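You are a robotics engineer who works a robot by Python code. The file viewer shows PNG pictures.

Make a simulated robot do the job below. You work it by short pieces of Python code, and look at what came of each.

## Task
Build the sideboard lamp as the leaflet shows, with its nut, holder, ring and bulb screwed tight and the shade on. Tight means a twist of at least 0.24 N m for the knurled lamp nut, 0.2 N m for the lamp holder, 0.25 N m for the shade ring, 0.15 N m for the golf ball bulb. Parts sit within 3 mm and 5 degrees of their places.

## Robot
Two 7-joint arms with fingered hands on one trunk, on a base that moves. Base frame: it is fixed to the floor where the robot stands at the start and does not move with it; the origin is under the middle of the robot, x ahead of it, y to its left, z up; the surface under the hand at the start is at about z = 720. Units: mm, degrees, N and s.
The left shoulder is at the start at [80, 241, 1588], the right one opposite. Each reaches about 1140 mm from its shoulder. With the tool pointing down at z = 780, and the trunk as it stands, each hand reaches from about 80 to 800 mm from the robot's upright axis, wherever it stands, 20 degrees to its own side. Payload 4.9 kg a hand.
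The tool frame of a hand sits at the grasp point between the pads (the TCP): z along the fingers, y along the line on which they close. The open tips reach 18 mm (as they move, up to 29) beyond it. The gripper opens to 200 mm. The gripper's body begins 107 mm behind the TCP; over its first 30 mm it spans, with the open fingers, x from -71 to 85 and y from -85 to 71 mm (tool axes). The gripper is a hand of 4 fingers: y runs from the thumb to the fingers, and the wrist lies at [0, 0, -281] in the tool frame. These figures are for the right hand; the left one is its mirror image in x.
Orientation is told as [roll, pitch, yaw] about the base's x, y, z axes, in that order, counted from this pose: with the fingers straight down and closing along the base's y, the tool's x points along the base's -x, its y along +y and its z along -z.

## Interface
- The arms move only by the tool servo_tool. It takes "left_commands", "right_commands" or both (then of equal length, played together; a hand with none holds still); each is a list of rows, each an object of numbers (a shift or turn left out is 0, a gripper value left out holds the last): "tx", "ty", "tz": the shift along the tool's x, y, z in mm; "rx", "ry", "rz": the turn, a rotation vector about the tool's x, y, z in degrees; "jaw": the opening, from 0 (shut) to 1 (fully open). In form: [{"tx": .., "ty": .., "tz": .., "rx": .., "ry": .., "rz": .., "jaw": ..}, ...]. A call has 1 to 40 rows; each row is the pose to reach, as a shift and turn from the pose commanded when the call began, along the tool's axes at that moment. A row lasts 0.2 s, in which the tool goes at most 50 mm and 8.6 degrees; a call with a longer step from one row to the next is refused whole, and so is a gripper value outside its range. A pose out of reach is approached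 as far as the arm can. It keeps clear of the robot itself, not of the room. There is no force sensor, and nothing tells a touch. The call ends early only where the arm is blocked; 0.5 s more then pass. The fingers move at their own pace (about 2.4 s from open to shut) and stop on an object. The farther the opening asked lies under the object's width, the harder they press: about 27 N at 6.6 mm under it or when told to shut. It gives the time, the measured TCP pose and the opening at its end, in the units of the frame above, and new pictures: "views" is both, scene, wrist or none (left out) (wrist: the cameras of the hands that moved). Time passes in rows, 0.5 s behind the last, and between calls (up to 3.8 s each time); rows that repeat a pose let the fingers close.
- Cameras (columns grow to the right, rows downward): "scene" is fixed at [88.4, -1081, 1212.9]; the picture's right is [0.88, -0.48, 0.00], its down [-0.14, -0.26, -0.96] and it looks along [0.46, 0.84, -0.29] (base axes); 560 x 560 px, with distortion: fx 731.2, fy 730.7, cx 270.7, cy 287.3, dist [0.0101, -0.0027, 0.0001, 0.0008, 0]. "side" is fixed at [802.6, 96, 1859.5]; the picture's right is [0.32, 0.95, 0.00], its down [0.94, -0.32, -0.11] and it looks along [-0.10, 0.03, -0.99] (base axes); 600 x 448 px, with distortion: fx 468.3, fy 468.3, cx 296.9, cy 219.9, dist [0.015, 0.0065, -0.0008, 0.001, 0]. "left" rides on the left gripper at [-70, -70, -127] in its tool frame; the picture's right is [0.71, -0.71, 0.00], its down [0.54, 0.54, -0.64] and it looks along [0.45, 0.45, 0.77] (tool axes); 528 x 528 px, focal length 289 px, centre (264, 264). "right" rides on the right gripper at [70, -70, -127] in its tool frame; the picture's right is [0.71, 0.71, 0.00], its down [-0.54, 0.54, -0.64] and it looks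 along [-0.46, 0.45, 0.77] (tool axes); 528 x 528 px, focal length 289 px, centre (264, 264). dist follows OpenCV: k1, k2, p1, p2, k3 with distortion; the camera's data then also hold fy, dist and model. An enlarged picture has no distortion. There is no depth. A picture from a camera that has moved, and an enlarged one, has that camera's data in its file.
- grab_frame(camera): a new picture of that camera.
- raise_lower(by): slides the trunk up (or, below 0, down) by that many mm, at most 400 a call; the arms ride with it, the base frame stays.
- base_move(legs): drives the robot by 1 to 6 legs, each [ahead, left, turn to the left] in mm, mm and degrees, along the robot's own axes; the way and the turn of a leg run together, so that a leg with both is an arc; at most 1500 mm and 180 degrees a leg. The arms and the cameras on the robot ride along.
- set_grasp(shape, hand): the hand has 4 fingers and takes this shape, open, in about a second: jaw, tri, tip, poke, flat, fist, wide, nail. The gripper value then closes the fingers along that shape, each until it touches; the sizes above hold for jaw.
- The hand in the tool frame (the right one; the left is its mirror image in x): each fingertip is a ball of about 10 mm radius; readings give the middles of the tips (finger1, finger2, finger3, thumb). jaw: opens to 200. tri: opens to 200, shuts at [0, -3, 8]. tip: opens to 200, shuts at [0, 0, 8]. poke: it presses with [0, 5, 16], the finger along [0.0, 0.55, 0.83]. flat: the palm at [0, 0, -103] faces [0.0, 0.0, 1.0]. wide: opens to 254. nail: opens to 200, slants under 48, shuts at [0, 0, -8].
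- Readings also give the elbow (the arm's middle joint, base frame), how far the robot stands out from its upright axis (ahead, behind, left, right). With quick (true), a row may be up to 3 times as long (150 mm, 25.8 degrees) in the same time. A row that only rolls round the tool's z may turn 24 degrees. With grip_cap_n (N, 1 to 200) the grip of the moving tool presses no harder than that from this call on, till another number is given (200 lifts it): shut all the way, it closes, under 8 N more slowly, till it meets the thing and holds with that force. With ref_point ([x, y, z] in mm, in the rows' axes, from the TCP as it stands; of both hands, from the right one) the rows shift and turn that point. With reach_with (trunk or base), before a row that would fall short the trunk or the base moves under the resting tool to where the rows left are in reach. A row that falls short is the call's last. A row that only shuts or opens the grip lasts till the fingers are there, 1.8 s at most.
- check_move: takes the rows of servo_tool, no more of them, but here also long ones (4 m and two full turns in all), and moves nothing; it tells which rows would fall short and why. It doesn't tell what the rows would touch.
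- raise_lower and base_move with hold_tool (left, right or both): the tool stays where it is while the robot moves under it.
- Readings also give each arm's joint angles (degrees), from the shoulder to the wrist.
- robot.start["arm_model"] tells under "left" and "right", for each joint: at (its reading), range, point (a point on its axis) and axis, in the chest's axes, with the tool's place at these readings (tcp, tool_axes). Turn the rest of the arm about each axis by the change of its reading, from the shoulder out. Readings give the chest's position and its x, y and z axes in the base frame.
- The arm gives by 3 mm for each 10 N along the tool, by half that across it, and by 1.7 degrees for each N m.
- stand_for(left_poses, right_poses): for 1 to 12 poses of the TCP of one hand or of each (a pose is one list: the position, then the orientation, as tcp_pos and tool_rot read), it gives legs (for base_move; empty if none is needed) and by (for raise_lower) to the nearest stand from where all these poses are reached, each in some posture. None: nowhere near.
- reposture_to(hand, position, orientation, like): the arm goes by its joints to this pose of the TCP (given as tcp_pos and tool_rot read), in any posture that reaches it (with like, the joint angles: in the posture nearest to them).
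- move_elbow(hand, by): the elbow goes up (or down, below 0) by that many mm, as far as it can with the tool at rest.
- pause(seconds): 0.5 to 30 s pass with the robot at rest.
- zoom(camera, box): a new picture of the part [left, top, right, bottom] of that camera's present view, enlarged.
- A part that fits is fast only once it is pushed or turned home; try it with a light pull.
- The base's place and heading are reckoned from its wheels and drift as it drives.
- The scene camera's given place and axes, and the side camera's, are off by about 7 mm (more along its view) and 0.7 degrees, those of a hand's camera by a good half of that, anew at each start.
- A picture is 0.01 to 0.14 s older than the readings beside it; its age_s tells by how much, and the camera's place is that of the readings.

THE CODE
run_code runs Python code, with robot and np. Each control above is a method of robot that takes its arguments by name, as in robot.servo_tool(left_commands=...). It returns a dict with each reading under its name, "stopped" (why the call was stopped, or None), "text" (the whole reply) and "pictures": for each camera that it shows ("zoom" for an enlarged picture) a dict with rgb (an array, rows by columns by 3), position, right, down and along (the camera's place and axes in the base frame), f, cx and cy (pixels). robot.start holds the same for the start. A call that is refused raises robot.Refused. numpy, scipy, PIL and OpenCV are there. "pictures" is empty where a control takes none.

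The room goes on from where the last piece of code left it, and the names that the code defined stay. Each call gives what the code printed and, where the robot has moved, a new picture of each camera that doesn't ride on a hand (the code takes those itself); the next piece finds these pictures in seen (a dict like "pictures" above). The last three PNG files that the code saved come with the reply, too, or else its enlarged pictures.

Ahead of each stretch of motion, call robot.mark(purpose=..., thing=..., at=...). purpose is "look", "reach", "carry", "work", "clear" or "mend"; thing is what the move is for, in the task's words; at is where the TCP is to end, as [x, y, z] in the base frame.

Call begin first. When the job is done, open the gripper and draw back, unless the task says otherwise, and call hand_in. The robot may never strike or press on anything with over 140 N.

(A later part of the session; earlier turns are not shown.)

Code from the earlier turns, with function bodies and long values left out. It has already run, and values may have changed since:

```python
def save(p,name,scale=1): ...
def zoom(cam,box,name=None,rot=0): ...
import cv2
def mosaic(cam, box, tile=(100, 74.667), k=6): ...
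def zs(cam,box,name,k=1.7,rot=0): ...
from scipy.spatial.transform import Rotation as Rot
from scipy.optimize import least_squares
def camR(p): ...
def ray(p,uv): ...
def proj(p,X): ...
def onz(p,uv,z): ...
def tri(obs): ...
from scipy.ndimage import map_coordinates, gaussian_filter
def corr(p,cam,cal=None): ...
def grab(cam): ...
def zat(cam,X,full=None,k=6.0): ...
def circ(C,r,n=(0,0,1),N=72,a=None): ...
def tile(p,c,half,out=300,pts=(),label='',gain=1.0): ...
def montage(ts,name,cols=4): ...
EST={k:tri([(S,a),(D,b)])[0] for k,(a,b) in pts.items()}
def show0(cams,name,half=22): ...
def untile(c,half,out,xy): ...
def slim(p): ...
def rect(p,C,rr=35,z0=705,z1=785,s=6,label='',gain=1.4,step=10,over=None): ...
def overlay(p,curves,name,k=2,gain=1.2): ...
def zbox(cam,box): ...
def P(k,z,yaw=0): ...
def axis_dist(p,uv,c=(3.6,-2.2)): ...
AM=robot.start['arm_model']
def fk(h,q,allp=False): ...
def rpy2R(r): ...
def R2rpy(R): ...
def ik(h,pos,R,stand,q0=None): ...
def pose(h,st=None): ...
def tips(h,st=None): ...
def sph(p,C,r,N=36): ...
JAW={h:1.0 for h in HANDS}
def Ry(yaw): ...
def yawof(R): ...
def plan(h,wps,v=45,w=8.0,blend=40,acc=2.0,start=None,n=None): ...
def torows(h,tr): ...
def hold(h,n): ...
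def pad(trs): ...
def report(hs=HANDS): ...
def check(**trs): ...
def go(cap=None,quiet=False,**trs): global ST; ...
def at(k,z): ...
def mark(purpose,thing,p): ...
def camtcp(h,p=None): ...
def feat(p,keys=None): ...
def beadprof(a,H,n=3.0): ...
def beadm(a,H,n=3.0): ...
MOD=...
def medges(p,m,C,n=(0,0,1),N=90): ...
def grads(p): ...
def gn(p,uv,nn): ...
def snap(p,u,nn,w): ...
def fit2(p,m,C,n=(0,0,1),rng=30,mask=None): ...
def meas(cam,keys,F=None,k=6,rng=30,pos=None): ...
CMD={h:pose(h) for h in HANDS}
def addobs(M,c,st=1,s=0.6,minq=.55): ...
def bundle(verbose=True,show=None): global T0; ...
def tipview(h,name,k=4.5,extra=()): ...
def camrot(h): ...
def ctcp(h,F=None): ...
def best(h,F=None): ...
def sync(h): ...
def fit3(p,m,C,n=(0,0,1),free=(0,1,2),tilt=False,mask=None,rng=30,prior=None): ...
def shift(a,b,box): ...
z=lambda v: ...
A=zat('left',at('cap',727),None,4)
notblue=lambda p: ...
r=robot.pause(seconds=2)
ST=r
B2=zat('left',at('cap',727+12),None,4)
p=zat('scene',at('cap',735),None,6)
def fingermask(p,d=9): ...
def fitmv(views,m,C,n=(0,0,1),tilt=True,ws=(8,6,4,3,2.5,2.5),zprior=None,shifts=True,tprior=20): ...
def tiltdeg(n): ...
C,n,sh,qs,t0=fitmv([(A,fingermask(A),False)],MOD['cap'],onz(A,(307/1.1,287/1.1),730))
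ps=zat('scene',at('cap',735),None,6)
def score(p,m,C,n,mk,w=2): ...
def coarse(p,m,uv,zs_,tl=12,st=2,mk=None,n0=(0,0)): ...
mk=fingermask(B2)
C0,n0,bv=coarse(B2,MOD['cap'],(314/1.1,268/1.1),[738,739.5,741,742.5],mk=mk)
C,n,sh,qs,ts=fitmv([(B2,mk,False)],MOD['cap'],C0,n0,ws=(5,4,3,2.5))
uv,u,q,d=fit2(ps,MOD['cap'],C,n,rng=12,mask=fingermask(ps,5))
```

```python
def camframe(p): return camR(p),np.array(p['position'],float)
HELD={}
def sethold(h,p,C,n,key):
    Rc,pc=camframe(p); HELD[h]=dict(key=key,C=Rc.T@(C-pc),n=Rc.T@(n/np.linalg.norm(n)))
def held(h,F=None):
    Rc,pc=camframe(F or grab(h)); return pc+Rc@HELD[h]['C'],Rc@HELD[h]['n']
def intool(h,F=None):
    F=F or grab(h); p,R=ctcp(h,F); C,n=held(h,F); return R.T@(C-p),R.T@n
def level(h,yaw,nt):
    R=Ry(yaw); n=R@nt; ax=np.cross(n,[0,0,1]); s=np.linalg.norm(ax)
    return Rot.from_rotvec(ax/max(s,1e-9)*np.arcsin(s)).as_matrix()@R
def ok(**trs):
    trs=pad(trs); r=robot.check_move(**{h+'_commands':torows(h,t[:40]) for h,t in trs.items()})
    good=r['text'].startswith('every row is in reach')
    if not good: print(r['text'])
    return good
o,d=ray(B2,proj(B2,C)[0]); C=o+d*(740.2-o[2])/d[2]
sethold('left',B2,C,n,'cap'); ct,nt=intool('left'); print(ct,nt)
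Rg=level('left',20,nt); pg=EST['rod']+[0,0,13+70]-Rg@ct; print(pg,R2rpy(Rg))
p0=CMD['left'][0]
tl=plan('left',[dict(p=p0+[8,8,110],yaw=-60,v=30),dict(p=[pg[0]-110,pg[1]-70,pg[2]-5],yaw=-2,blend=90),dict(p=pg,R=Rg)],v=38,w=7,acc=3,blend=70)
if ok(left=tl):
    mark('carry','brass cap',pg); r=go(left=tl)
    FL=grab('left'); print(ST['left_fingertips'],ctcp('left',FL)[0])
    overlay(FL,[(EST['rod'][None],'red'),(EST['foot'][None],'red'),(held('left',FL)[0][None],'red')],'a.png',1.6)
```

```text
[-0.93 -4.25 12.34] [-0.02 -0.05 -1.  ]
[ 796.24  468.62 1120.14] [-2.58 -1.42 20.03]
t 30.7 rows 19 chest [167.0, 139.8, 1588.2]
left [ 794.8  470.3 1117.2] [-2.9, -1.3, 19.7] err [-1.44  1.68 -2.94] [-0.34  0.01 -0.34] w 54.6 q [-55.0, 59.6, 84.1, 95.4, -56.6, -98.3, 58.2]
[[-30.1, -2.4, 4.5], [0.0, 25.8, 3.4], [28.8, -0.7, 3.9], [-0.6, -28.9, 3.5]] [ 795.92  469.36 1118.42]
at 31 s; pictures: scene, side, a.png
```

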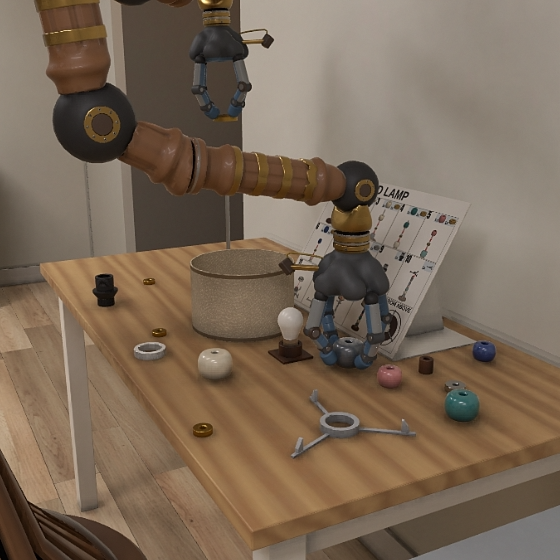

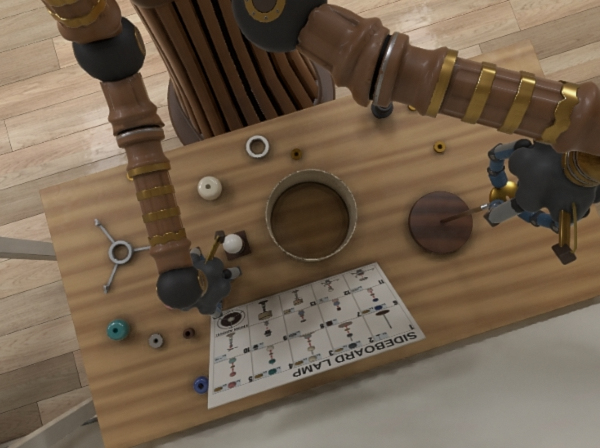

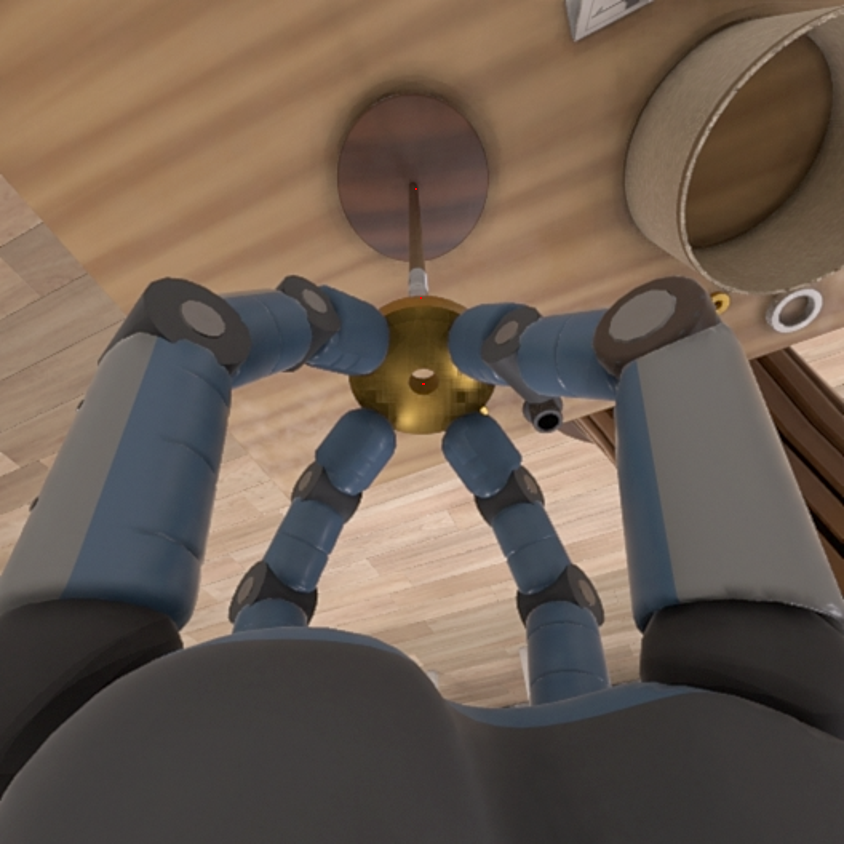

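```python
p0=CMD['right'][0]
tr=plan('right',[dict(p=p0+[0,0,110],v=30),dict(p=[760,0,1030],yaw=-70)],v=42,blend=60)
mark('carry','grey bead',[760,0,1030]); r=go(right=tr,cap=14); print(ST['right_fingertips'],ST['right_elbow'],ST['left_elbow'])
FL=grab('left'); Fs=grab('scene'); Fd=grab('side')
C,n=held('left',FL); B=zat('left',C,FL,4)
C,n,sh,qs,ts=fitmv([(B,fingermask(B),False)],MOD['cap'],C,n,ws=(6,4,3,2.5)); print(C,tiltdeg(n),qs,held('left',FL))
ps=zat('scene',EST['rod']+[0,0,40],Fs,6)
uv,u,q,d=fit2(ps,MOD['cap'],C,n,rng=15,mask=fingermask(ps,5)); print('cap in scene',d,q)
uv,u2,q,d=fit2(ps,MOD['rod'],EST['rod'],rng=10); print('rod in scene',d,q)
ts.append(tile(ps,proj(ps,EST['rod']+[0,0,40])[0],170,480,[(u,'red'),(u2,'red')],'',1.4))
pf=zat('side',EST['foot'],Fd,4.5)
for R_ in (73,74,75,76,77):
    m=dict(prof=[(R_-1,0),(R_,-1),(R_,-26.4)],circ=[],H=26.4,R=R_); print(R_,fit2(pf,m,EST['foot'],rng=8)[2:])
montage(ts,'a.png',3)
```

```text
t 38.1 rows 11 chest [167.0, 140.3, 1586.7]
right [ 759.6   -0.7 1030.9] [0.3, -0.2, -70.3] err [-0.4 -0.7  0.9] [-0.09 -0.35 -0.3 ] w 56.6 q [-63.6, 38.7, 96.5, 115.1, -39.8, -105.0, -51.6]
[[34.5, -0.2, 7.6], [-0.4, 34.5, 7.6], [-34.7, 0.0, 7.3], [0.2, -34.6, 5.9]] [393.3, 194.6, 1235.5] [497.0, 177.4, 1366.7]
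[ 799.1   464.94 1106.72] [ 0.44 -0.36] [0.81] (array([ 798.6 ,  465.44, 1106.31]), array([0.  , 0.01, 1.  ]))
cap in scene [-3.71  3.38] 0.8123010855682208
rod in scene [0.06 1.58] 1.0
73 (0.5777777777777777, array([ 2.36, -2.06]))
74 (0.8039111173610307, array([-2.64, -0.75]))
75 (0.8444444444444444, array([-2.68, -0.26]))
76 (0.7934611118894577, array([-5.51,  1.21]))
77 (0.6749954436575006, array([-3.61,  4.27]))
at 38 s; pictures: scene, side, a.png
```

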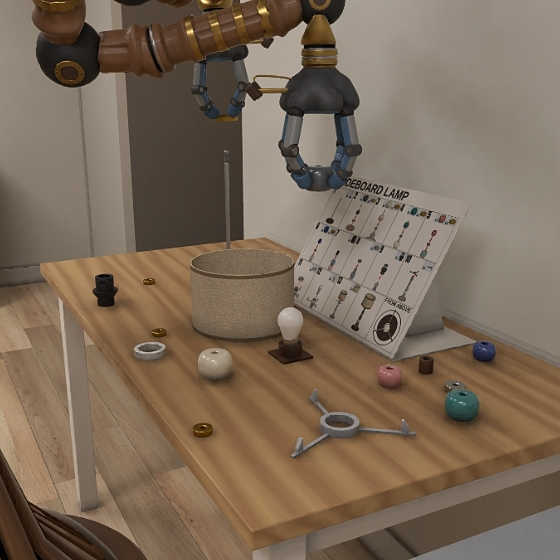

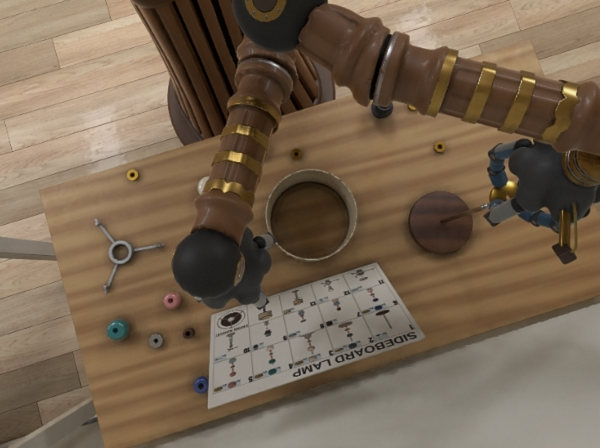

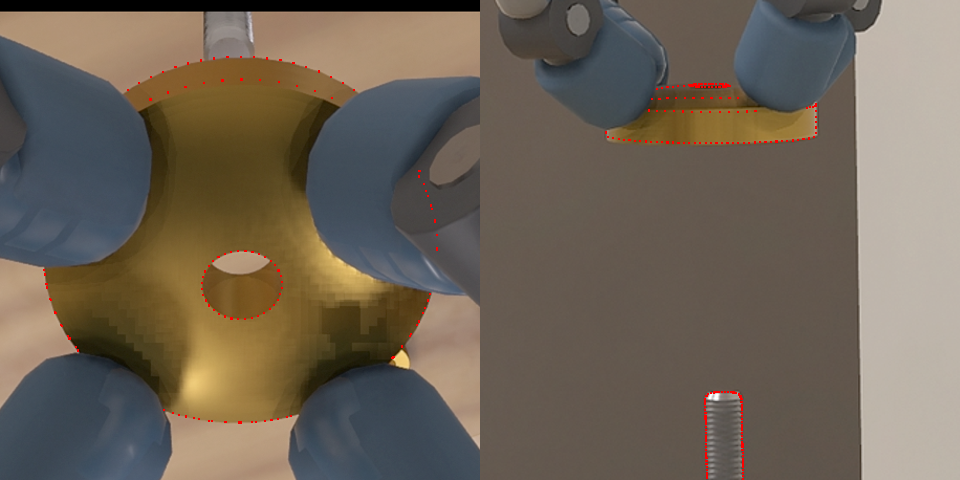

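```python
MOD['foot']=dict(prof=[(74,0),(75,-1),(75,-26.4)],circ=[],H=26.4,R=75)
def cyl_off(p,XY,r,z0,z1,mk=None,rng=6.0,N=40):
    """sideways offset (mm) of an upright cylinder from XY, seen in p; returns offset, direction, quality, points"""
    XY=np.array(XY[:2],float); d=XY-p['position'][:2]; D=np.linalg.norm(d); d/=D; e=np.array([d[1],-d[0]]); zz=np.linspace(z0,z1,N)
    def ptsof(o):
        out=[];nn=[]
        for s in(-1,1):
            q=XY+e*o+s*e*r*np.sqrt(1-(r/D)**2)-d*r*r/D; u=proj(p,np.c_[np.tile(q,(N,1)),zz]); t=u[-1]-u[0]; t/=np.linalg.norm(t)
            out.append(u); nn.append(np.tile([t[1],-t[0]],(N,1)))
        return np.vstack(out),np.vstack(nn)
    os_=np.arange(-rng,rng+.01,.05); sc=[]
    for o in os_:
        u,nn=ptsof(o); k=mk(u) if mk else np.ones(len(u),bool); g=gn(p,u[None],nn[None])[0]; sc.append(np.prod([np.sqrt(np.minimum(g,.03)[s][k[s]].mean() if k[s].any() else 0) for s in(slice(0,N),slice(N,None))]))
    sc=gaussian_filter(np.array(sc),2); o=os_[sc.argmax()]; u,nn=ptsof(o)
    return o,e,sc.max(),u
def align(h,below=None,zr=None,rr=4.9,tilt=True,k=4,target=None,scene=True,sm=None):
    """offset of the held part's lower hole mouth from the rod; scene gives one direction, hand camera the other"""
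    key=HELD[h]['key']; m=MOD[key]; F=grab(h); C,n=held(h,F); T=np.array(EST['rod'] if target is None else target)
    B=zat(h,C-n*m['H']*.4,F,k); C2,n2,sh,qs,ts=fitmv([(B,fingermask(B),False)],m,C,n,tilt=tilt,ws=(6,4,3,2.5),zprior=(C[2],.1))
    M=C2-n2*m['H']; print('in hand: moved',C2-C,'tilt',tiltdeg(n2),qs)
    cam=F['position']; dc=np.linalg.norm(cam[:2]-M[:2]); zv=cam[2]-(cam[2]-M[2]-(m.get('Hs',0)))*dc/(dc-m['R'])-8
    z1=min(T[2]-3,zv); z0=z1-45
    if zr: z0,z1=zr
    Bp=zat(h,[T[0],T[1],(z0+z1)/2],F,6); o,e,q,u=cyl_off(Bp,T,rr,z0,z1,fingermask(Bp)); ts.append(tile(Bp,u.mean(0),150,480,[(u,'red')],'',1.4))
    dt=np.dot(M[:2]-T[:2],e)-o; print('hand cam: rod off %.2f q %.3f z %.0f..%.0f -> part off %.2f along'%(o,q,z0,z1,dt),e)
    ps=zat('scene',(T+M)/2+[0,0,8],None,6); uv,u1,q1,d1=fit2(ps,sm or m,C2,n2,rng=14,mask=fingermask(ps,5)); uv2,u2,q2,d2=fit2(ps,MOD['rod'],T,rng=10) if M[2]-T[2]>1 else (0,None,0,None)
    o2,es,qq,u3=cyl_off(ps,T,rr,T[2]-70,T[2]-32) if zr is None else cyl_off(ps,T,rr,*zr)
    s=np.linalg.norm(T-ps['position'])/ps['f']; ds=np.dot(M[:2]-T[:2],es)+d1[0]*s-(o2 if d2 is None else d2[0]*s)
    gap=M[2]-d1[1]*s-T[2]+(0 if d2 is None else d2[1]*s)
    print('scene: part',d1,round(q1,2),'rod',d2,round(o2,2),'-> part off %.2f gap %.1f'%(ds,gap))
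    ts.append(tile(ps,proj(ps,(T+M)/2+[0,0,8])[0],max(110,int(abs(T[2]-M[2])/s*.5+70)),480,[(u1,'red'),(u3,'red')]+([] if u2 is None else [(u2,'red')]),'',1.4)); montage(ts,'a.png',3)
    off=np.linalg.solve(np.array([e,es]),[dt,ds]); print('offset',off)
    return off,gap,C2,n2,B
off,gap,C,n,B=align('left')
```

```text
in hand: moved [ 0.51 -0.5   0.46] tilt [ 0.34 -0.42] [0.8]
hand cam: rod off 1.00 q 0.029 z 970..1015 -> part off -0.53 along [0.38 0.92]
scene: part [-3.81  3.23] 0.8 rod [-0.2  1.3] -0.15 -> part off -1.61 gap 68.0
offset [-1.72  0.13]
at 38 s; pictures: a.png
```

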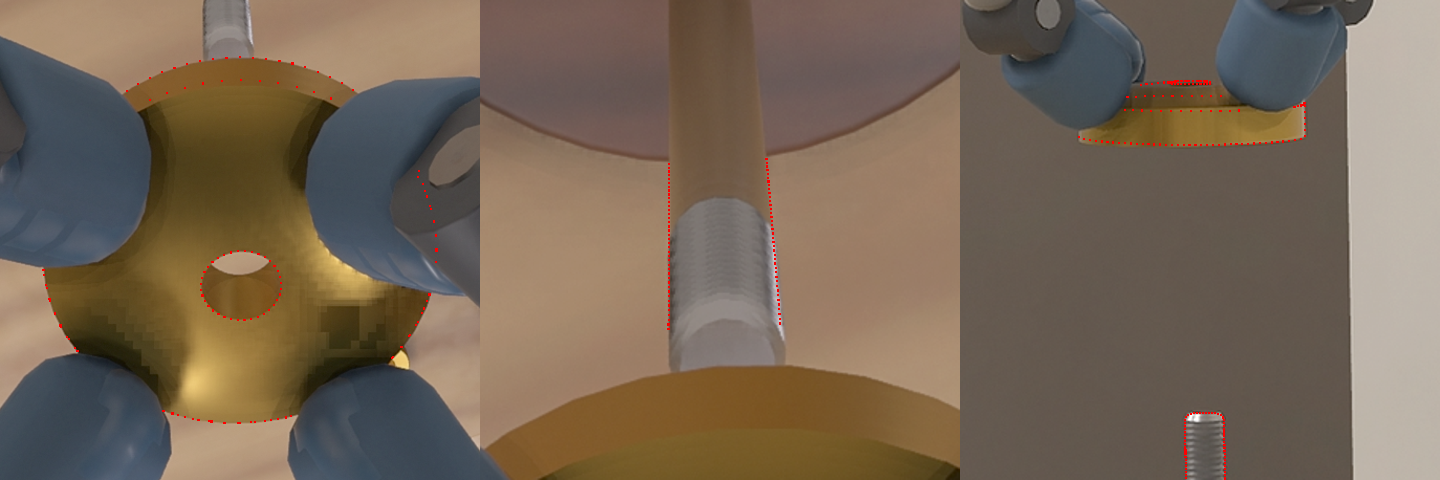

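```python
m,t=meas('left',['foot'],FL,rng=15); print({k:(uv-proj(p,EST[k])[0],q) for k,(p,uv,q) in m.items()}); addobs(m,'left',s=1.0)
def rel(h,d,v=30,jaw=None,acc=2,**kw):
    w=dict(p=CMD[h][0]+np.array(d,float),**kw)
    if jaw is not None: w['jaw']=jaw
    return plan(h,[w],v=v,acc=acc)
tl=rel('left',[-off[0],-off[1],-(gap-3)],v=22)
if ok(left=tl):
    mark('carry','brass cap',tl[-1][0]); r=go(left=tl,cap=20); print(ST['left_elbow'],ST['right_elbow'])
    off,gap,C,n,B=align('left')
```

```text
{'foot': (array([-5.42, -5.89]), 0.6924817716718686)}
t 39.6 rows 5 chest [167.3, 140.9, 1586.3]
left [ 798.   470.  1053.8] [-3.0, -1.1, 19.8] err [ 0.05  1.51 -1.35] [-0.5   0.16 -0.24] w 54.4 q [-55.1, 60.2, 91.3, 90.8, -56.8, -89.7, 58.1]
[498.2, 179.9, 1363.5] [397.4, 191.8, 1234.4]
in hand: moved [ 0.51 -0.45  0.47] tilt [ 0.46 -0.19] [0.81]
hand cam: rod off 0.55 q 0.018 z 906..951 -> part off 0.02 along [0.37 0.93]
scene: part [-1.13  3.29] 0.75 rod [-0.04  6.  ] -0.3 -> part off 1.27 gap 5.5
offset [ 1.19 -0.46]
at 40 s; pictures: scene, side, a.png
```

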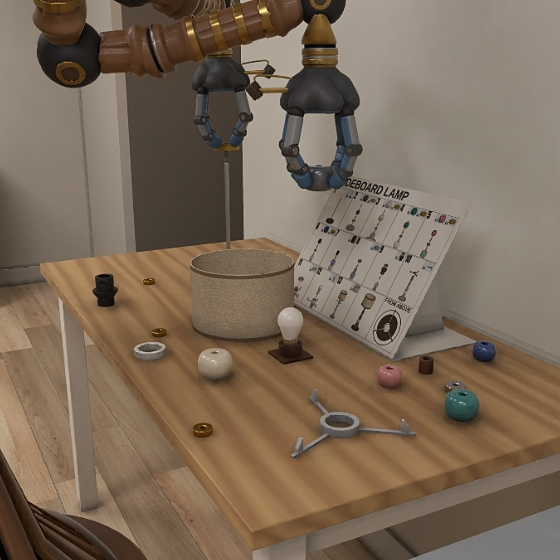

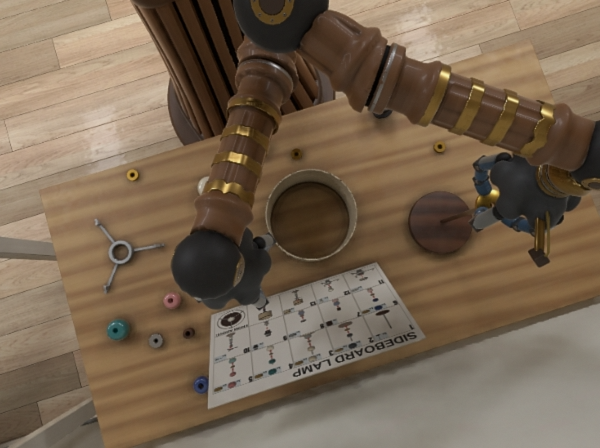

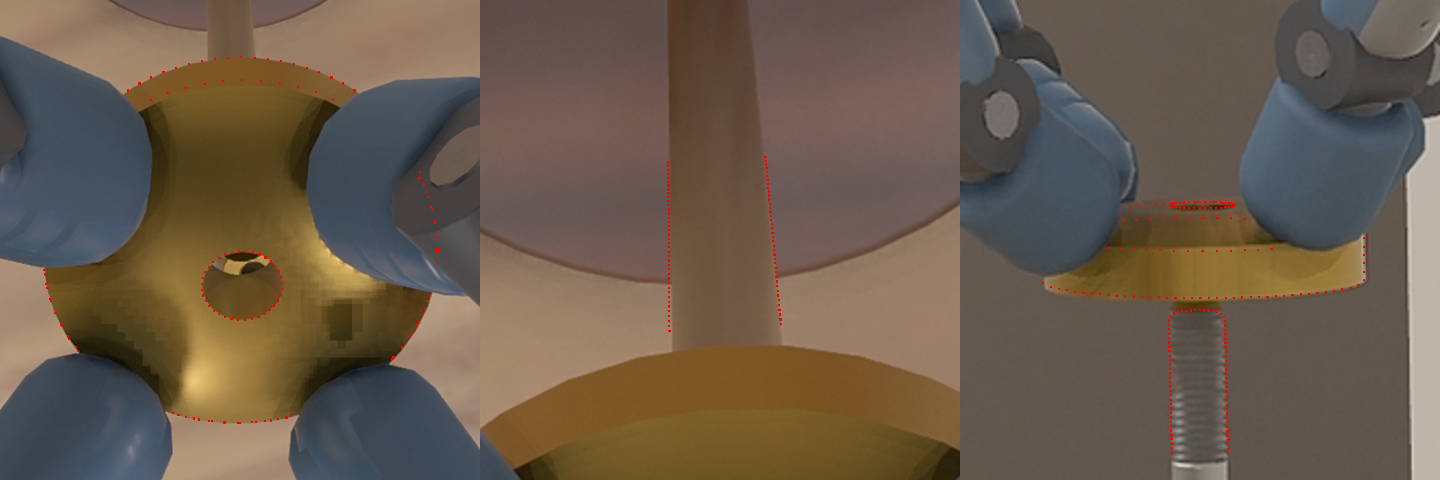

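```python
RODZ=1024.5
p0,R0=CMD['left']; j=JAW['left']; d=np.r_[-off,0]
tl=[(p0+d+[0,0,-z_],R0,j) for z_ in (0.5,3,7,12,18,24)]
mark('work','brass cap',tl[-1][0]); r=go(left=tl)
def lampview(name='a.png',zc=1010,extra=()):
    ps=zat('scene',at('rod',zc),None,6); o1=cyl_off(ps,EST['rod'],4.9,zc-55,zc-25)[0]
    pf=zat('side',EST['foot'],None,4.5); uv,u,q,d=fit2(pf,MOD['foot'],EST['foot'],rng=12); print('rod off in scene %.2f'%o1,'foot',onz(pf,uv,EST['foot'][2]),round(q,2))
    return ps,pf
ps,pf=lampview(); B=zat('left',held('left')[0],None,4)
montage([overlay(ps,[],None,1,1.4).crop((16,16,544,544)),overlay(B,[],None,1,1.4)],'a.png')
```

```text
t 41.3 rows 6 chest [167.2, 141.1, 1586.7]
left [ 795.7  469.5 1030.4] [-2.9, -1.2, 19.7] err [-1.06  0.55 -0.75] [-0.38  0.1  -0.34] w 54.4 q [-54.8, 60.3, 94.1, 89.1, -57.0, -86.4, 57.8]
rod off in scene -0.25 foot [798.51 463.37 743.32] 0.75
at 41 s; pictures: scene, side, a.png
```

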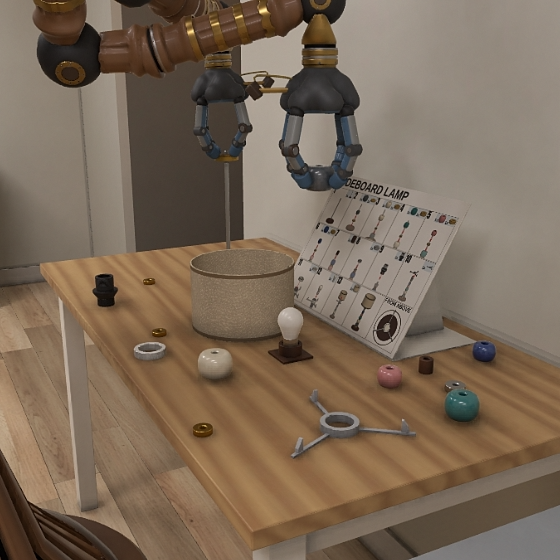

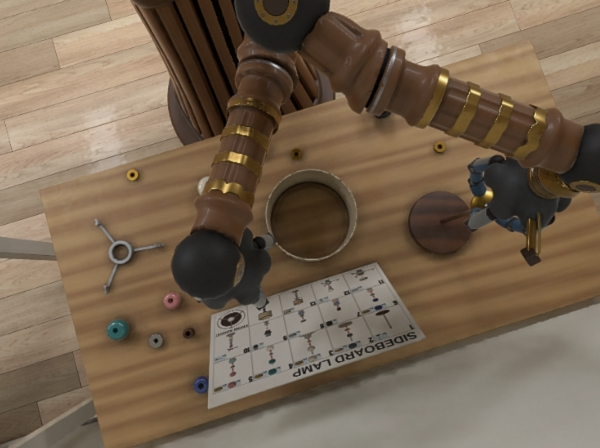

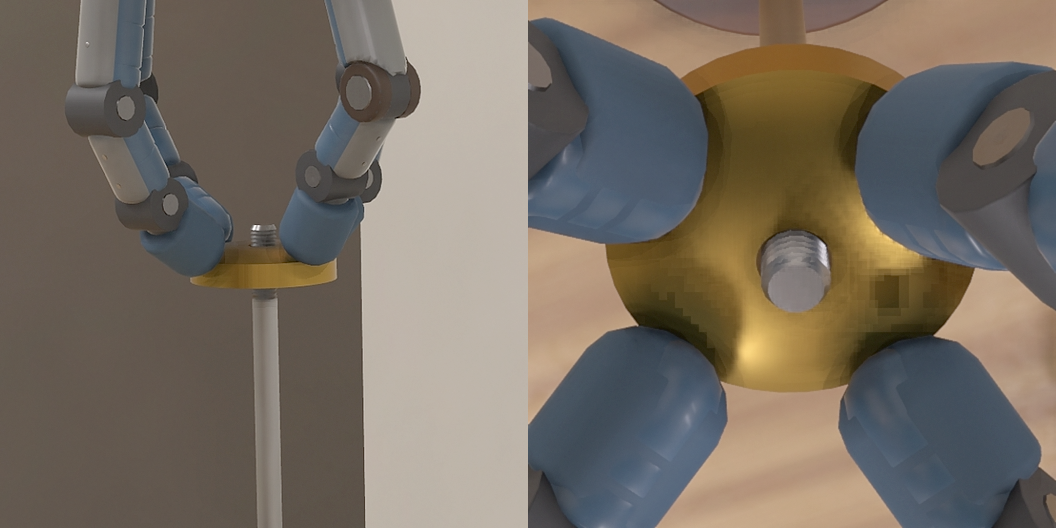

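```python
ps=zat('scene',pose('left')[0]+[0,0,70],None,6); im=rect(ps,pose('left')[0],90,1030,1180,3.5,'palm'); im.save('b.png')
p0,R0=CMD['left']
tl=plan('left',[dict(p=[p0[0],p0[1],940])],v=22)
if ok(left=tl):
    mark('work','brass cap',tl[-1][0]); r=go(left=tl)
    ps,pf=lampview(zc=960); ps=zat('scene',at('rod',980),None,6); B=zat('left',held('left')[0],None,4)
    montage([overlay(ps,[],None,1,1.4).crop((16,16,544,544)),overlay(B,[],None,1,1.4)],'a.png')
```

```text
t 43.0 rows 7 chest [167.4, 142.1, 1587.5]
left [795.9 469.2 937.2] [-2.9, -1.3, 19.8] err [-0.86  0.25 -2.8 ] [-0.34  0.01 -0.24] w 54.4 q [-51.7, 60.3, 103.3, 79.4, -58.6, -73.6, 58.0]
rod off in scene -0.10 foot [798.3  463.58 743.32] 0.77
at 43 s; pictures: scene, side, b.png, a.png
```

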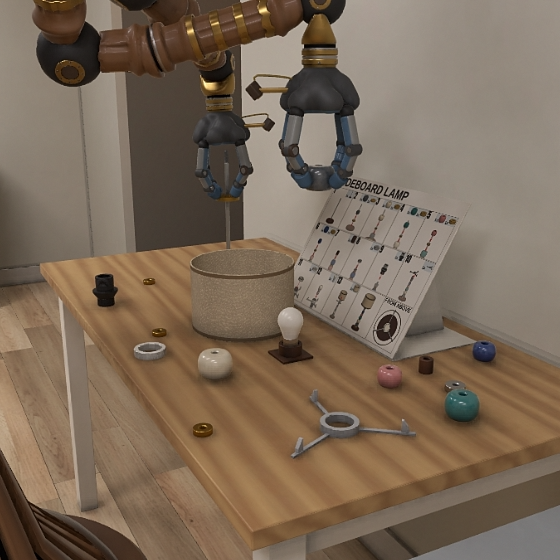

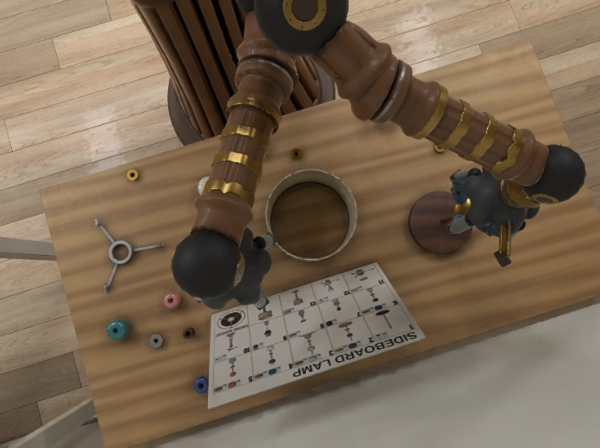

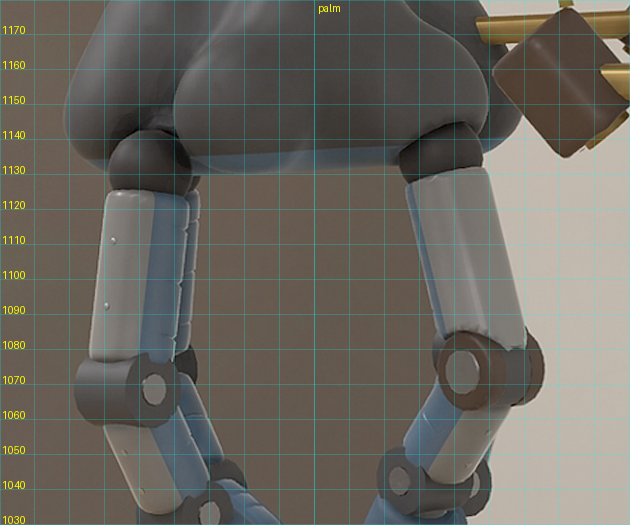

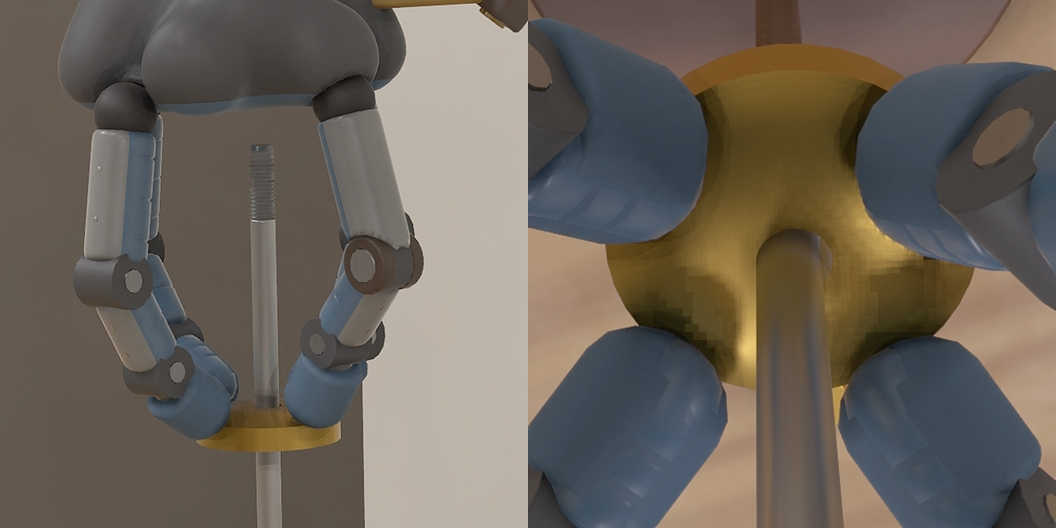

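```python
p0,R0=CMD['left']; j=JAW['left']
mark('clear','brass cap',p0+[0,0,-8])
r=go(left=[(p0+[0,0,-4],R0,j),(p0+[0,0,-8],R0,j),(p0+[0,0,-8],R0,.38)],quiet=True)
u=np.array([np.cos(np.radians(155)),np.sin(np.radians(155)),0])
pz=zat('scene',at('rod',900),None,3); montage([overlay(pz,[],None,1,1.4),overlay(zat('left',EST['foot'],None,3),[],None,1.06,1.3)],'a.png'); report(['left'])
```

```text
left [797.1 469.9 929. ] [-3.0, -1.1, 19.8] err [ 0.34  0.95 -3.  ] [-0.5   0.16 -0.24] w 77.1 q [-51.2, 59.7, 103.3, 78.1, -58.3, -73.0, 58.4]
at 44 s; pictures: scene, side, a.png
```

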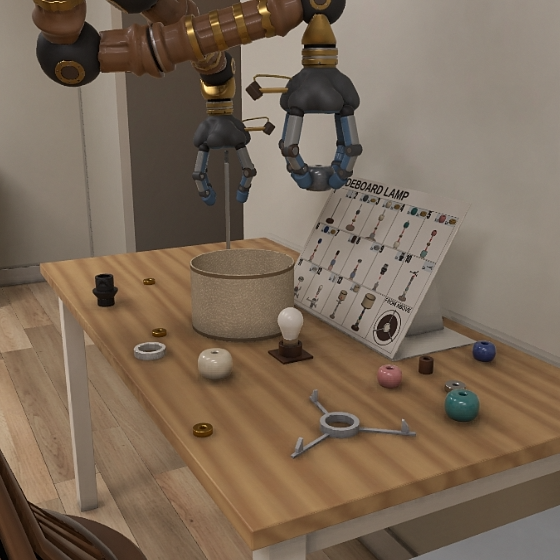

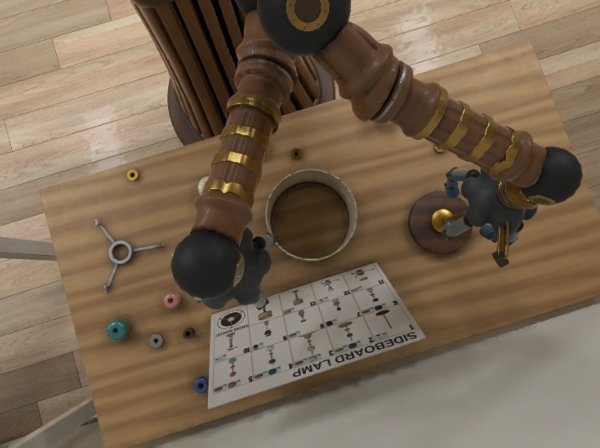

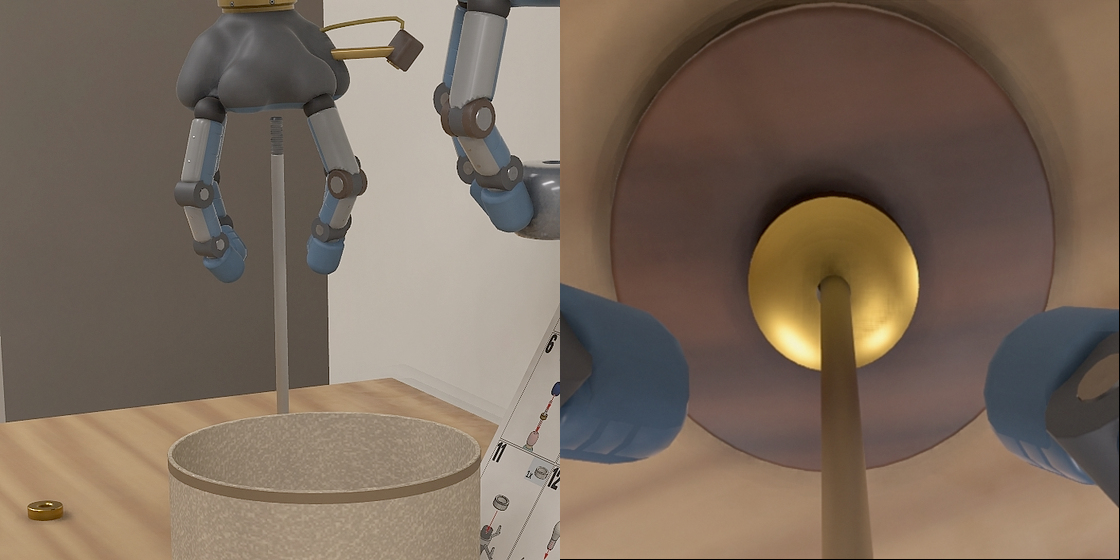

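```python
p0,R0=CMD['left']
tl=plan('left',[dict(p=p0+u*15+[0,0,14],v=20,blend=10),dict(p=p0+u*160+[0,0,16],yaw=20),dict(p=at('w3',850))],v=40,blend=25)
if ok(left=tl):
    mark('reach','brass washer',at('w3',850)); r=go(left=tl); print(ST['left_elbow'],ST['right_elbow'])
    r=robot.set_grasp(shape='nail',hand='left'); ST=r; JAW['left']=1.0; print(ST['left_fingertips'],ST['left_grip_width']); report()
    FL=grab('left'); m,t=meas('left',['w3','w4','holder'],FL,rng=25); print({k:(uv-proj(p,EST[k])[0],q) for k,(p,uv,q) in m.items()})
    overlay(FL,feat(FL),'a.png',1.4); montage(t,'b.png')
```

```text
STOPPED stopped in row 10 (left hand): the arm was blocked (arm near the other arm); the commanded pose is now the measured one time_s: 46.9
left_tcp_pos: [621.0, 531.9, 860.5]
left_tool_rot: [-0.2, 0.1, 19.5]
left_grip_width: 77.2
left_shape: jaw
left_fingertips: [[-48.3, -0.1, 7.7], [0.2, 48.1, 8.4], [47.5, 0.5, 8.3], [-0.1, -48.4, 8.3]]
left_joint angles: [-51.4, 62.1, 125.0, 94.7, -54.7, -62.3, 32.8]
left_elbow: [503.3, 194.6, 1353.6]
right_tcp_pos: [759.5, -0.6, 1031.1]
right_tool_rot: [0.3, -0.1, -70.3]
right_grip_width: 57.1
right_shape: jaw
right_fingertips: [[34.5, -0.2, 7.6], [-1.5, 35.1, 6.5], [-34.7, 0.2, 7.4], [-0.5, -34.5, 6.0]]
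right_joint angles: [-63.4, 38.7, 96.4, 115.1, -39.8, -105.0, -51.7]
right_elbow: [395.8, 191.1, 1234.0]
left joints allow a turn about the tool's z of: [0.0, -150.0]
trunk travel left (down, up): [-605.0, 235.0]
robot x, y, heading: [161.1, 141.9, 15.5]
stands out: [649.0, 300.0, 350.0, 382.0]
chest position: [165.1, 141.3, 1586.8]
chest axes: [[0.9639, 0.2661, -0.0039], [-0.2661, 0.9639, 0.0005], [0.0038, 0.0005, 1.0]]
stopped in row 10 (left hand): the arm was blocked (arm near the other arm); the commanded pose is now the measured one
t 46.9 rows 10 chest [165.1, 141.3, 1586.8]
left [621.  531.9 860.5] [-0.2, 0.1, 19.5] err [-0.46  0.81 10.5 ] [-0.22  0.03 -0.5 ] w 77.2 q [-51.4, 62.1, 125.0, 94.7, -54.7, -62.3, 32.8]
[503.3, 194.6, 1353.6] [395.8, 191.1, 1234.0]
[[-135.0, 0.9, -5.3], [-0.4, 109.8, 9.2], [135.7, 0.6, -6.3], [-0.2, -108.1, 8.7]] 190.4
left [621.1 532.1 860.6] [-0.2, 0.1, 19.5] err [-0.36  1.01 10.6 ] [-0.22  0.03 -0.5 ] w 190.4 q [-51.4, 62.1, 125.0, 94.7, -54.7, -62.4, 32.9]
right [ 759.6   -0.4 1031.1] [0.3, -0.1, -70.3] err [-0.4 -0.4  1.1] [ 0.01 -0.32 -0.3 ] w 56.8 q [-63.4, 38.7, 96.4, 115.0, -39.8, -105.0, -51.7]
{'w3': (array([-10.  ,   1.74]), 0.9603174603174603), 'w4': (array([-5.51,  1.96]), 0.8095238095238095), 'holder': (array([-1.51,  3.81]), 0.6292924541985075)}
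at 48 s; pictures: scene, side, a.png, b.png
```

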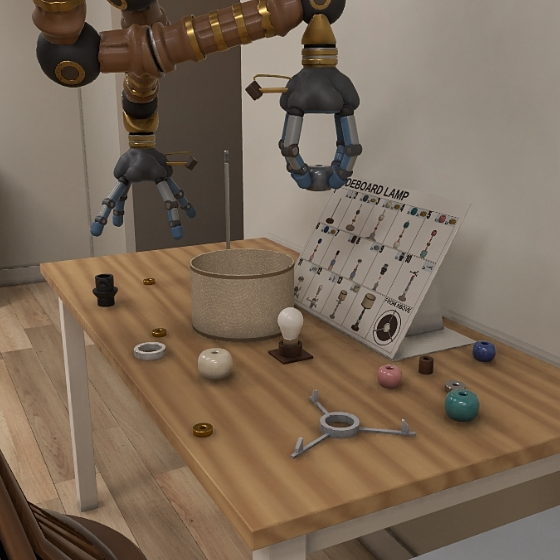

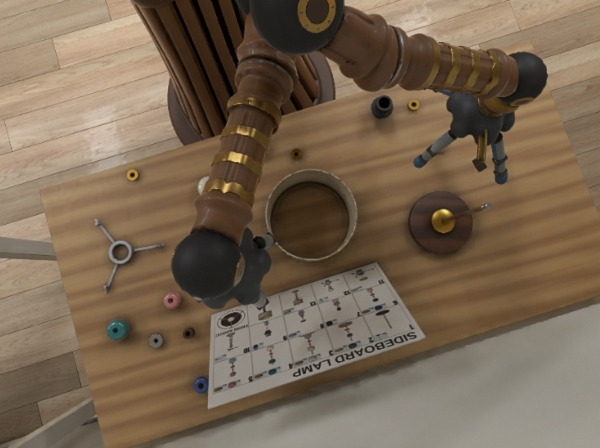

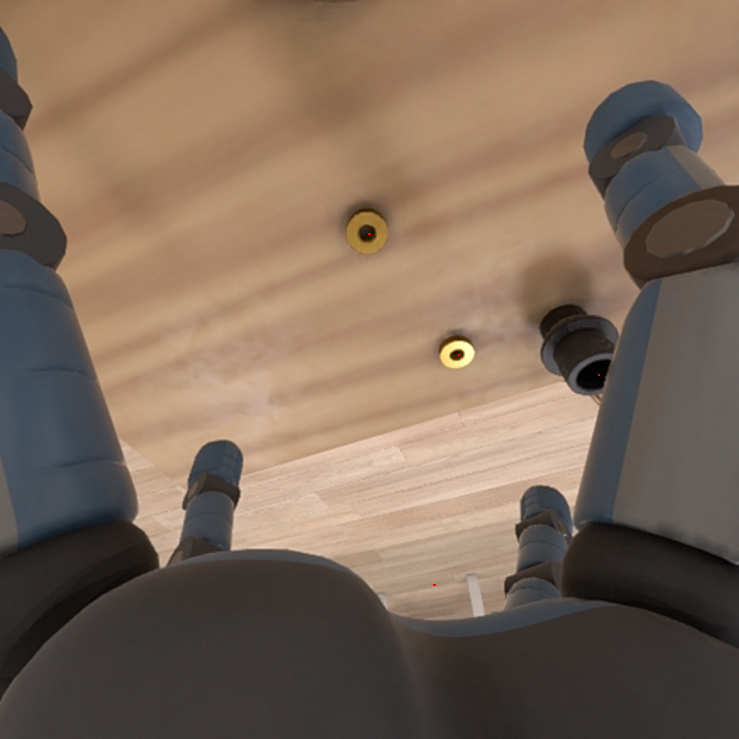

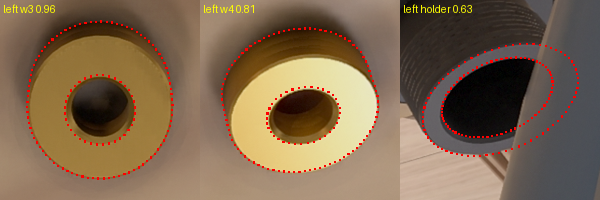

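```python
addobs({k:m[k] for k in('w3','w4')},'left',s=.8)
mark('mend','elbows apart',pose('right')[0])
r=robot.move_elbow(hand='right',by=-200); ST=r; print(r['stopped'],r['time_s'],ST['right_elbow']); report(['right'])
if ST['right_elbow'][1]<60:
    r=robot.move_elbow(hand='left',by=-300); ST=r; print(r['stopped'],r['time_s'],ST['left_elbow']); report(['left'])
print(r['text'][-400:])
```

```text
None 49.4 [374.1, 80.1, 1171.2]
right [ 759.7   -1.1 1031. ] [0.2, -0.2, -70.3] err [-0.3 -1.1  1. ] [-0.12 -0.26 -0.3 ] w 56.8 q [-63.0, 20.1, 82.5, 114.9, -22.2, -115.4, -33.3]
63.0, 20.1, 82.5, 114.9, -22.2, -115.4, -33.3]
right_elbow: [374.1, 80.1, 1171.2]
right hand out of reach, approached as far as the arm can: row 1
trunk travel left (down, up): [-605.0, 235.0]
robot x, y, heading: [161.1, 141.9, 15.5]
stands out: [710.0, 300.0, 375.0, 383.0]
chest position: [164.6, 140.8, 1587.1]
chest axes: [[0.9639, 0.2662, -0.0037], [-0.2662, 0.9639, 0.001], [0.0038, 0.0, 1.0]]
at 49 s; pictures: scene, side
```

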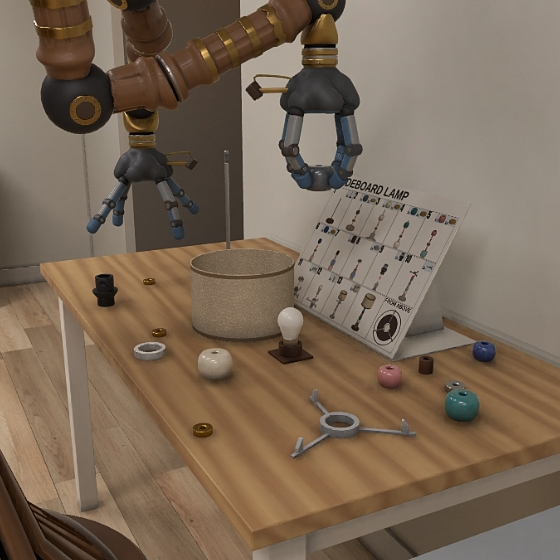

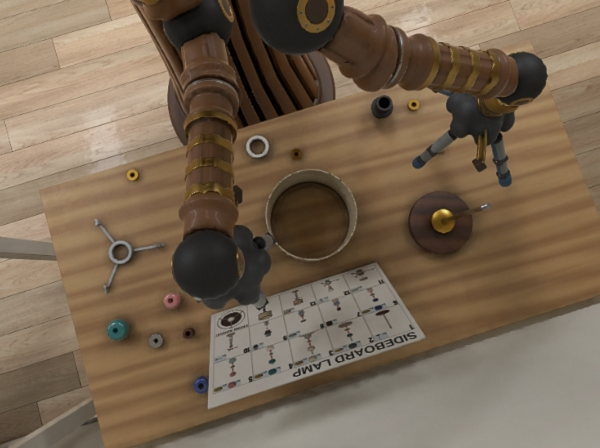

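```python
sync('left')
def tochest(pos,R,dz=0):
    C=Rot.from_euler('z',15.5,degrees=True).as_matrix(); return C.T@(np.array(pos)-np.array([165.5,141,ST['chest position'][2]-4+dz])),C.T@R,C
def iksw(h,pos,R,sw=0,dz=0,q0=None):
    pc,Rc,C=tochest(pos,R,dz); m=AM[h]; q0=np.array(q0 if q0 is not None else [0,20,0,90,0,-100,0.],float)
    def res(q):
        p,Rr,ps,ax=fk(h,q,True); s,e,w=ps[1],ps[3],ps[5]; a=(w-s)/np.linalg.norm(w-s); dn=np.array([0,0,-1.]); dn-=a*(a@dn); dn/=np.linalg.norm(dn)
        out=np.cross(a,dn)*(1 if h=='left' else -1); an=np.degrees(np.arctan2((e-s)@out,(e-s)@dn))
        return np.r_[p-pc,300*Rot.from_matrix(Rr@Rc.T).as_rotvec(),3*(an-sw)]
    s=least_squares(res,q0,bounds=([-200,-100,-200,2,-200,-170,-400],[200,150,200,160,200,170,400])); e=C@fk(h,s.x,True)[2][3]+np.array([165.5,141,ST['chest position'][2]+dz])
    return s.x.round(),round(float(np.linalg.norm(s.fun[:6])),1),e.round()
def tilted(yaw,az,deg):
    return Rot.from_rotvec(np.radians(deg)*np.array([np.sin(np.radians(az)),-np.cos(np.radians(az)),0])).as_matrix()@Ry(yaw)
print(tilted(0,0,20)[:,2])
for dz in (0,40,80):
    print('dz',dz)
    for h,p,R in (('right',[760,0,1030],Ry(-70)),('right',[780,150,1000],Ry(-70)),('right',[790,300,1060],Ry(-70)),('right',at('rod',1070),Ry(-70)),('right',at('rod',935),Ry(-70)),('right',at('teal',744),Ry(-70)),('right',at('nut',738),Ry(-70)),('right',at('blue',740),Ry(-70)),('left',at('rod',1050),Ry(20)),('left',[720,490,1050],Ry(20)),('left',at('w3',735),Ry(20))):
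        print(' ',h,np.round(p),*iksw(h,p,R,0,dz),'| out45 q6',iksw(h,p,R,45,dz)[0][5])
```

```text
[ 0.34  0.   -0.94]
dz 0
  right [ 760    0 1030] [   7.    5.   -1.  114.    0. -120.  -11.] 0.0 [ 385.  -59. 1147.] | out45 q6 -106.0
  right [ 780  150 1000] [  -9.   12.   -0.  101.    0. -113.    5.] 0.0 [ 421.  -16. 1159.] | out45 q6 -101.0
  right [ 790  300 1060] [ -22.   25.    0.   91.    0. -116.   17.] 0.0 [ 481.   65. 1200.] | out45 q6 -104.0
  right [ 799.  465. 1070.] [ -32.   41.    0.   65.    0. -106.   27.] 0.0 [ 522.  166. 1278.] | out45 q6 -97.0
  right [799. 465. 935.] [-32.  40.   0.  48.   0. -88.  27.] 0.0 [ 519.  163. 1274.] | out45 q6 -82.0
  right [ 793. -349.  744.] [ 46.  18.  -1.  57.   0. -75. -49.] 0.0 [ 454. -159. 1174.] | out45 q6 -69.0
  right [ 847. -276.  738.] [ 36.  21.  -1.  51.   0. -73. -40.] 0.0 [ 489. -143. 1186.] | out45 q6 -67.0
  right [ 978. -200.  740.] [ 28.  45. -17.  11.  14. -54. -29.] 20.9 [ 640. -137. 1300.] | out45 q6 -50.0
  left [ 799.  465. 1050.] [  -9.   26.    0.   87.    0. -114.  103.] 0.0 [ 407.  419. 1206.] | out45 q6 -102.0
  left [ 720  490 1050] [  -6.   17.    0.  101.    0. -119.  100.] 0.0 [ 344.  423. 1174.] | out45 q6 -105.0
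  left [621. 531. 735.] [  1.   4.   0.  74.   0. -78.  93.] 0.0 [ 244.  414. 1145.] | out45 q6 -71.0
dz 40
  right [ 760    0 1030] [   8.    4.   -1.  110.    0. -114.  -11.] 0.0 [ 371.  -61. 1184.] | out45 q6 -102.0
  right [ 780  150 1000] [  -9.   10.   -0.   97.    0. -108.    5.] 0.0 [ 412.  -21. 1196.] | out45 q6 -97.0
  right [ 790  300 1060] [ -22.   23.    0.   88.    0. -111.   17.] 0.0 [ 472.   58. 1233.] | out45 q6 -100.0
  right [ 799.  465. 1070.] [ -32.   40.    0.   61.    0. -102.   27.] 0.0 [ 518.  162. 1312.] | out45 q6 -93.0
  right [799. 465. 935.] [-32.  42.   0.  39.   0. -81.  27.] 0.0 [ 526.  170. 1324.] | out45 q6 -76.0
  right [ 793. -349.  744.] [ 45.  21.  -1.  46.   0. -67. -49.] 0.0 [ 474. -170. 1225.] | out45 q6 -62.0
  right [ 847. -276.  738.] [ 36.  25.  -0.  38.   0. -64. -40.] 0.0 [ 517. -153. 1242.] | out45 q6 -59.0
  right [ 978. -200.  740.] [ 28.  43. -17.  11.  14. -49. -29.] 42.7 [ 628. -134. 1326.] | out45 q6 -46.0
  left [ 799.  465. 1050.] [  -9.   25.    0.   84.    0. -109.  103.] 0.0 [ 398.  418. 1240.] | out45 q6 -98.0
  left [ 720  490 1050] [  -6.   16.    0.   98.    0. -113.  100.] 0.0 [ 331.  420. 1209.] | out45 q6 -101.0
  left [621. 531. 735.] [  2.   6.   0.  65.   0. -72.  93.] 0.0 [ 259.  419. 1188.] | out45 q6 -66.0
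dz 80
  right [ 760    0 1030] [   8.    2.   -2.  106.    0. -109.  -11.] 0.0 [ 360.  -63. 1222.] | out45 q6 -97.0
  right [ 780  150 1000] [  -9.   10.   -0.   93.    0. -103.    5.] 0.0 [ 407.  -23. 1234.] | out45 q6 -92.0
  right [ 790  300 1060] [ -22.   22.    0.   84.    0. -106.   17.] 0.0 [ 465.   53. 1269.] | out45 q6 -96.0
  right [ 799.  465. 1070.] [-32.  40.   0.  57.   0. -96.  27.] 0.0 [ 517.  161. 1350.] | out45 q6 -89.0
  right [799. 465. 935.] [-32.  47.   0.  24.   0. -71.  27.] 0.0 [ 543.  188. 1394.] | out45 q6 -68.0
  right [ 793. -349.  744.] [ 45.  27.  -1.  30.   0. -57. -49.] 0.0 [ 511. -191. 1289.] | out45 q6 -53.0
  right [ 847. -276.  738.] [ 39.  37. -18.  11.  14. -47. -38.] 4.4 [ 582. -177. 1334.] | out45 q6 -44.0
  right [ 978. -200.  740.] [ 29.  40. -17.  11.  14. -45. -29.] 66.0 [ 616. -132. 1353.] | out45 q6 -42.0
  left [ 799.  465. 1050.] [  -9.   24.    0.   80.    0. -104.  103.] 0.0 [ 391.  417. 1277.] | out45 q6 -94.0
  left [ 720  490 1050] [  -6.   14.    0.   94.    0. -108.  100.] 0.0 [ 321.  419. 1245.] | out45 q6 -97.0
  left [621. 531. 735.] [  2.   9.   0.  55.   0. -65.  93.] 0.0 [ 282.  426. 1234.] | out45 q6 -59.0
at 49 s; pictures: none, as the robot has not moved
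```

```python
def simpath(h,q0,q1):
    _,_,C=tochest([0,0,0],np.eye(3)); o=np.array([165.5,141,ST['chest position'][2]-4])
    for s in np.linspace(0,1,7):
        p,R,ps,ax=fk(h,np.array(q0)+s*(np.array(q1)-q0),True); print('   ',(C@p+o).round(),R2rpy(C@R).round(),'elbow',(C@ps[3]+o).round())
qr=iksw('right',[780,120,1050],Ry(-70),45,q0=[30,25,-50,100,30,-100,0]);print(qr); simpath('right',ST['right_joint angles'],qr[0])
ql=iksw('left',[621,532,860],Ry(20),45,q0=[30,25,-50,100,30,-100,90]);print(ql); simpath('left',ST['left_joint angles'],ql[0])
qb=iksw('left',[621,532,860],Ry(20),0,q0=[0,25,0,100,0,-100,90]);print(qb); simpath('left',qb[0],ql[0])
```

```text
(array([  53.,   40.,  -85.,  108.,   42., -107.,   40.]), 0.0, array([ 554., -216., 1245.]))
    [ 758.   -1. 1032.] [  1.  -0. -70.] elbow [ 374.   76. 1166.]
    [ 850.  100. 1123.] [ 15.   5. -69.] elbow [ 433.   83. 1183.]
    [ 907.  173. 1219.] [ 26.   7. -67.] elbow [ 494.   64. 1202.]
    [ 926.  220. 1277.] [ 31.   7. -64.] elbow [ 545.   20. 1218.]
    [ 913.  236. 1265.] [ 28.   5. -62.] elbow [ 578.  -46. 1231.]
    [ 869.  206. 1181.] [ 17.   3. -64.] elbow [ 584. -128. 1239.]
    [ 780.  122. 1055.] [  0.  -0. -69.] elbow [ 557. -216. 1244.]
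(array([  73.,   32., -103.,   94.,   31.,  -87.,  125.]), 0.0, array([ 220.,  619., 1203.]))
    [622. 531. 862.] [-0. -0. 20.] elbow [ 504.  195. 1355.]
    [ 777.  842. 1124.] [  6. -33.  36.] elbow [ 547.  334. 1344.]
    [ 836.  964. 1390.] [ 10. -57.  36.] elbow [ 537.  459. 1332.]
    [ 895.  927. 1487.] [ 22. -64.  19.] elbow [ 488.  557. 1310.]
    [ 926.  832. 1360.] [ 21. -53.  10.] elbow [ 410.  619. 1278.]
    [ 841.  713. 1096.] [  9. -30.  15.] elbow [ 315.  640. 1238.]
    [621. 539. 861.] [ 0.  0. 20.] elbow [ 220.  621. 1200.]
(array([  1.,   2.,   1.,  94.,   0., -96.,  93.]), 0.0, array([ 225.,  408., 1142.]))
    [625. 535. 862.] [-0. -0. 21.] elbow [ 228.  409. 1138.]
    [700. 506. 905.] [-4. -6. 20.] elbow [ 262.  427. 1145.]
    [748. 492. 940.] [ -6. -10.  19.] elbow [ 285.  457. 1154.]
    [767. 491. 957.] [ -6. -12.  19.] elbow [ 294.  496. 1164.]
    [755. 501. 948.] [ -5. -11.  18.] elbow [ 286.  540. 1175.]
    [707. 519. 914.] [-2. -7. 18.] elbow [ 262.  583. 1187.]
    [621. 539. 861.] [ 0.  0. 20.] elbow [ 220.  621. 1200.]
at 49 s; pictures: none, as the robot has not moved
```

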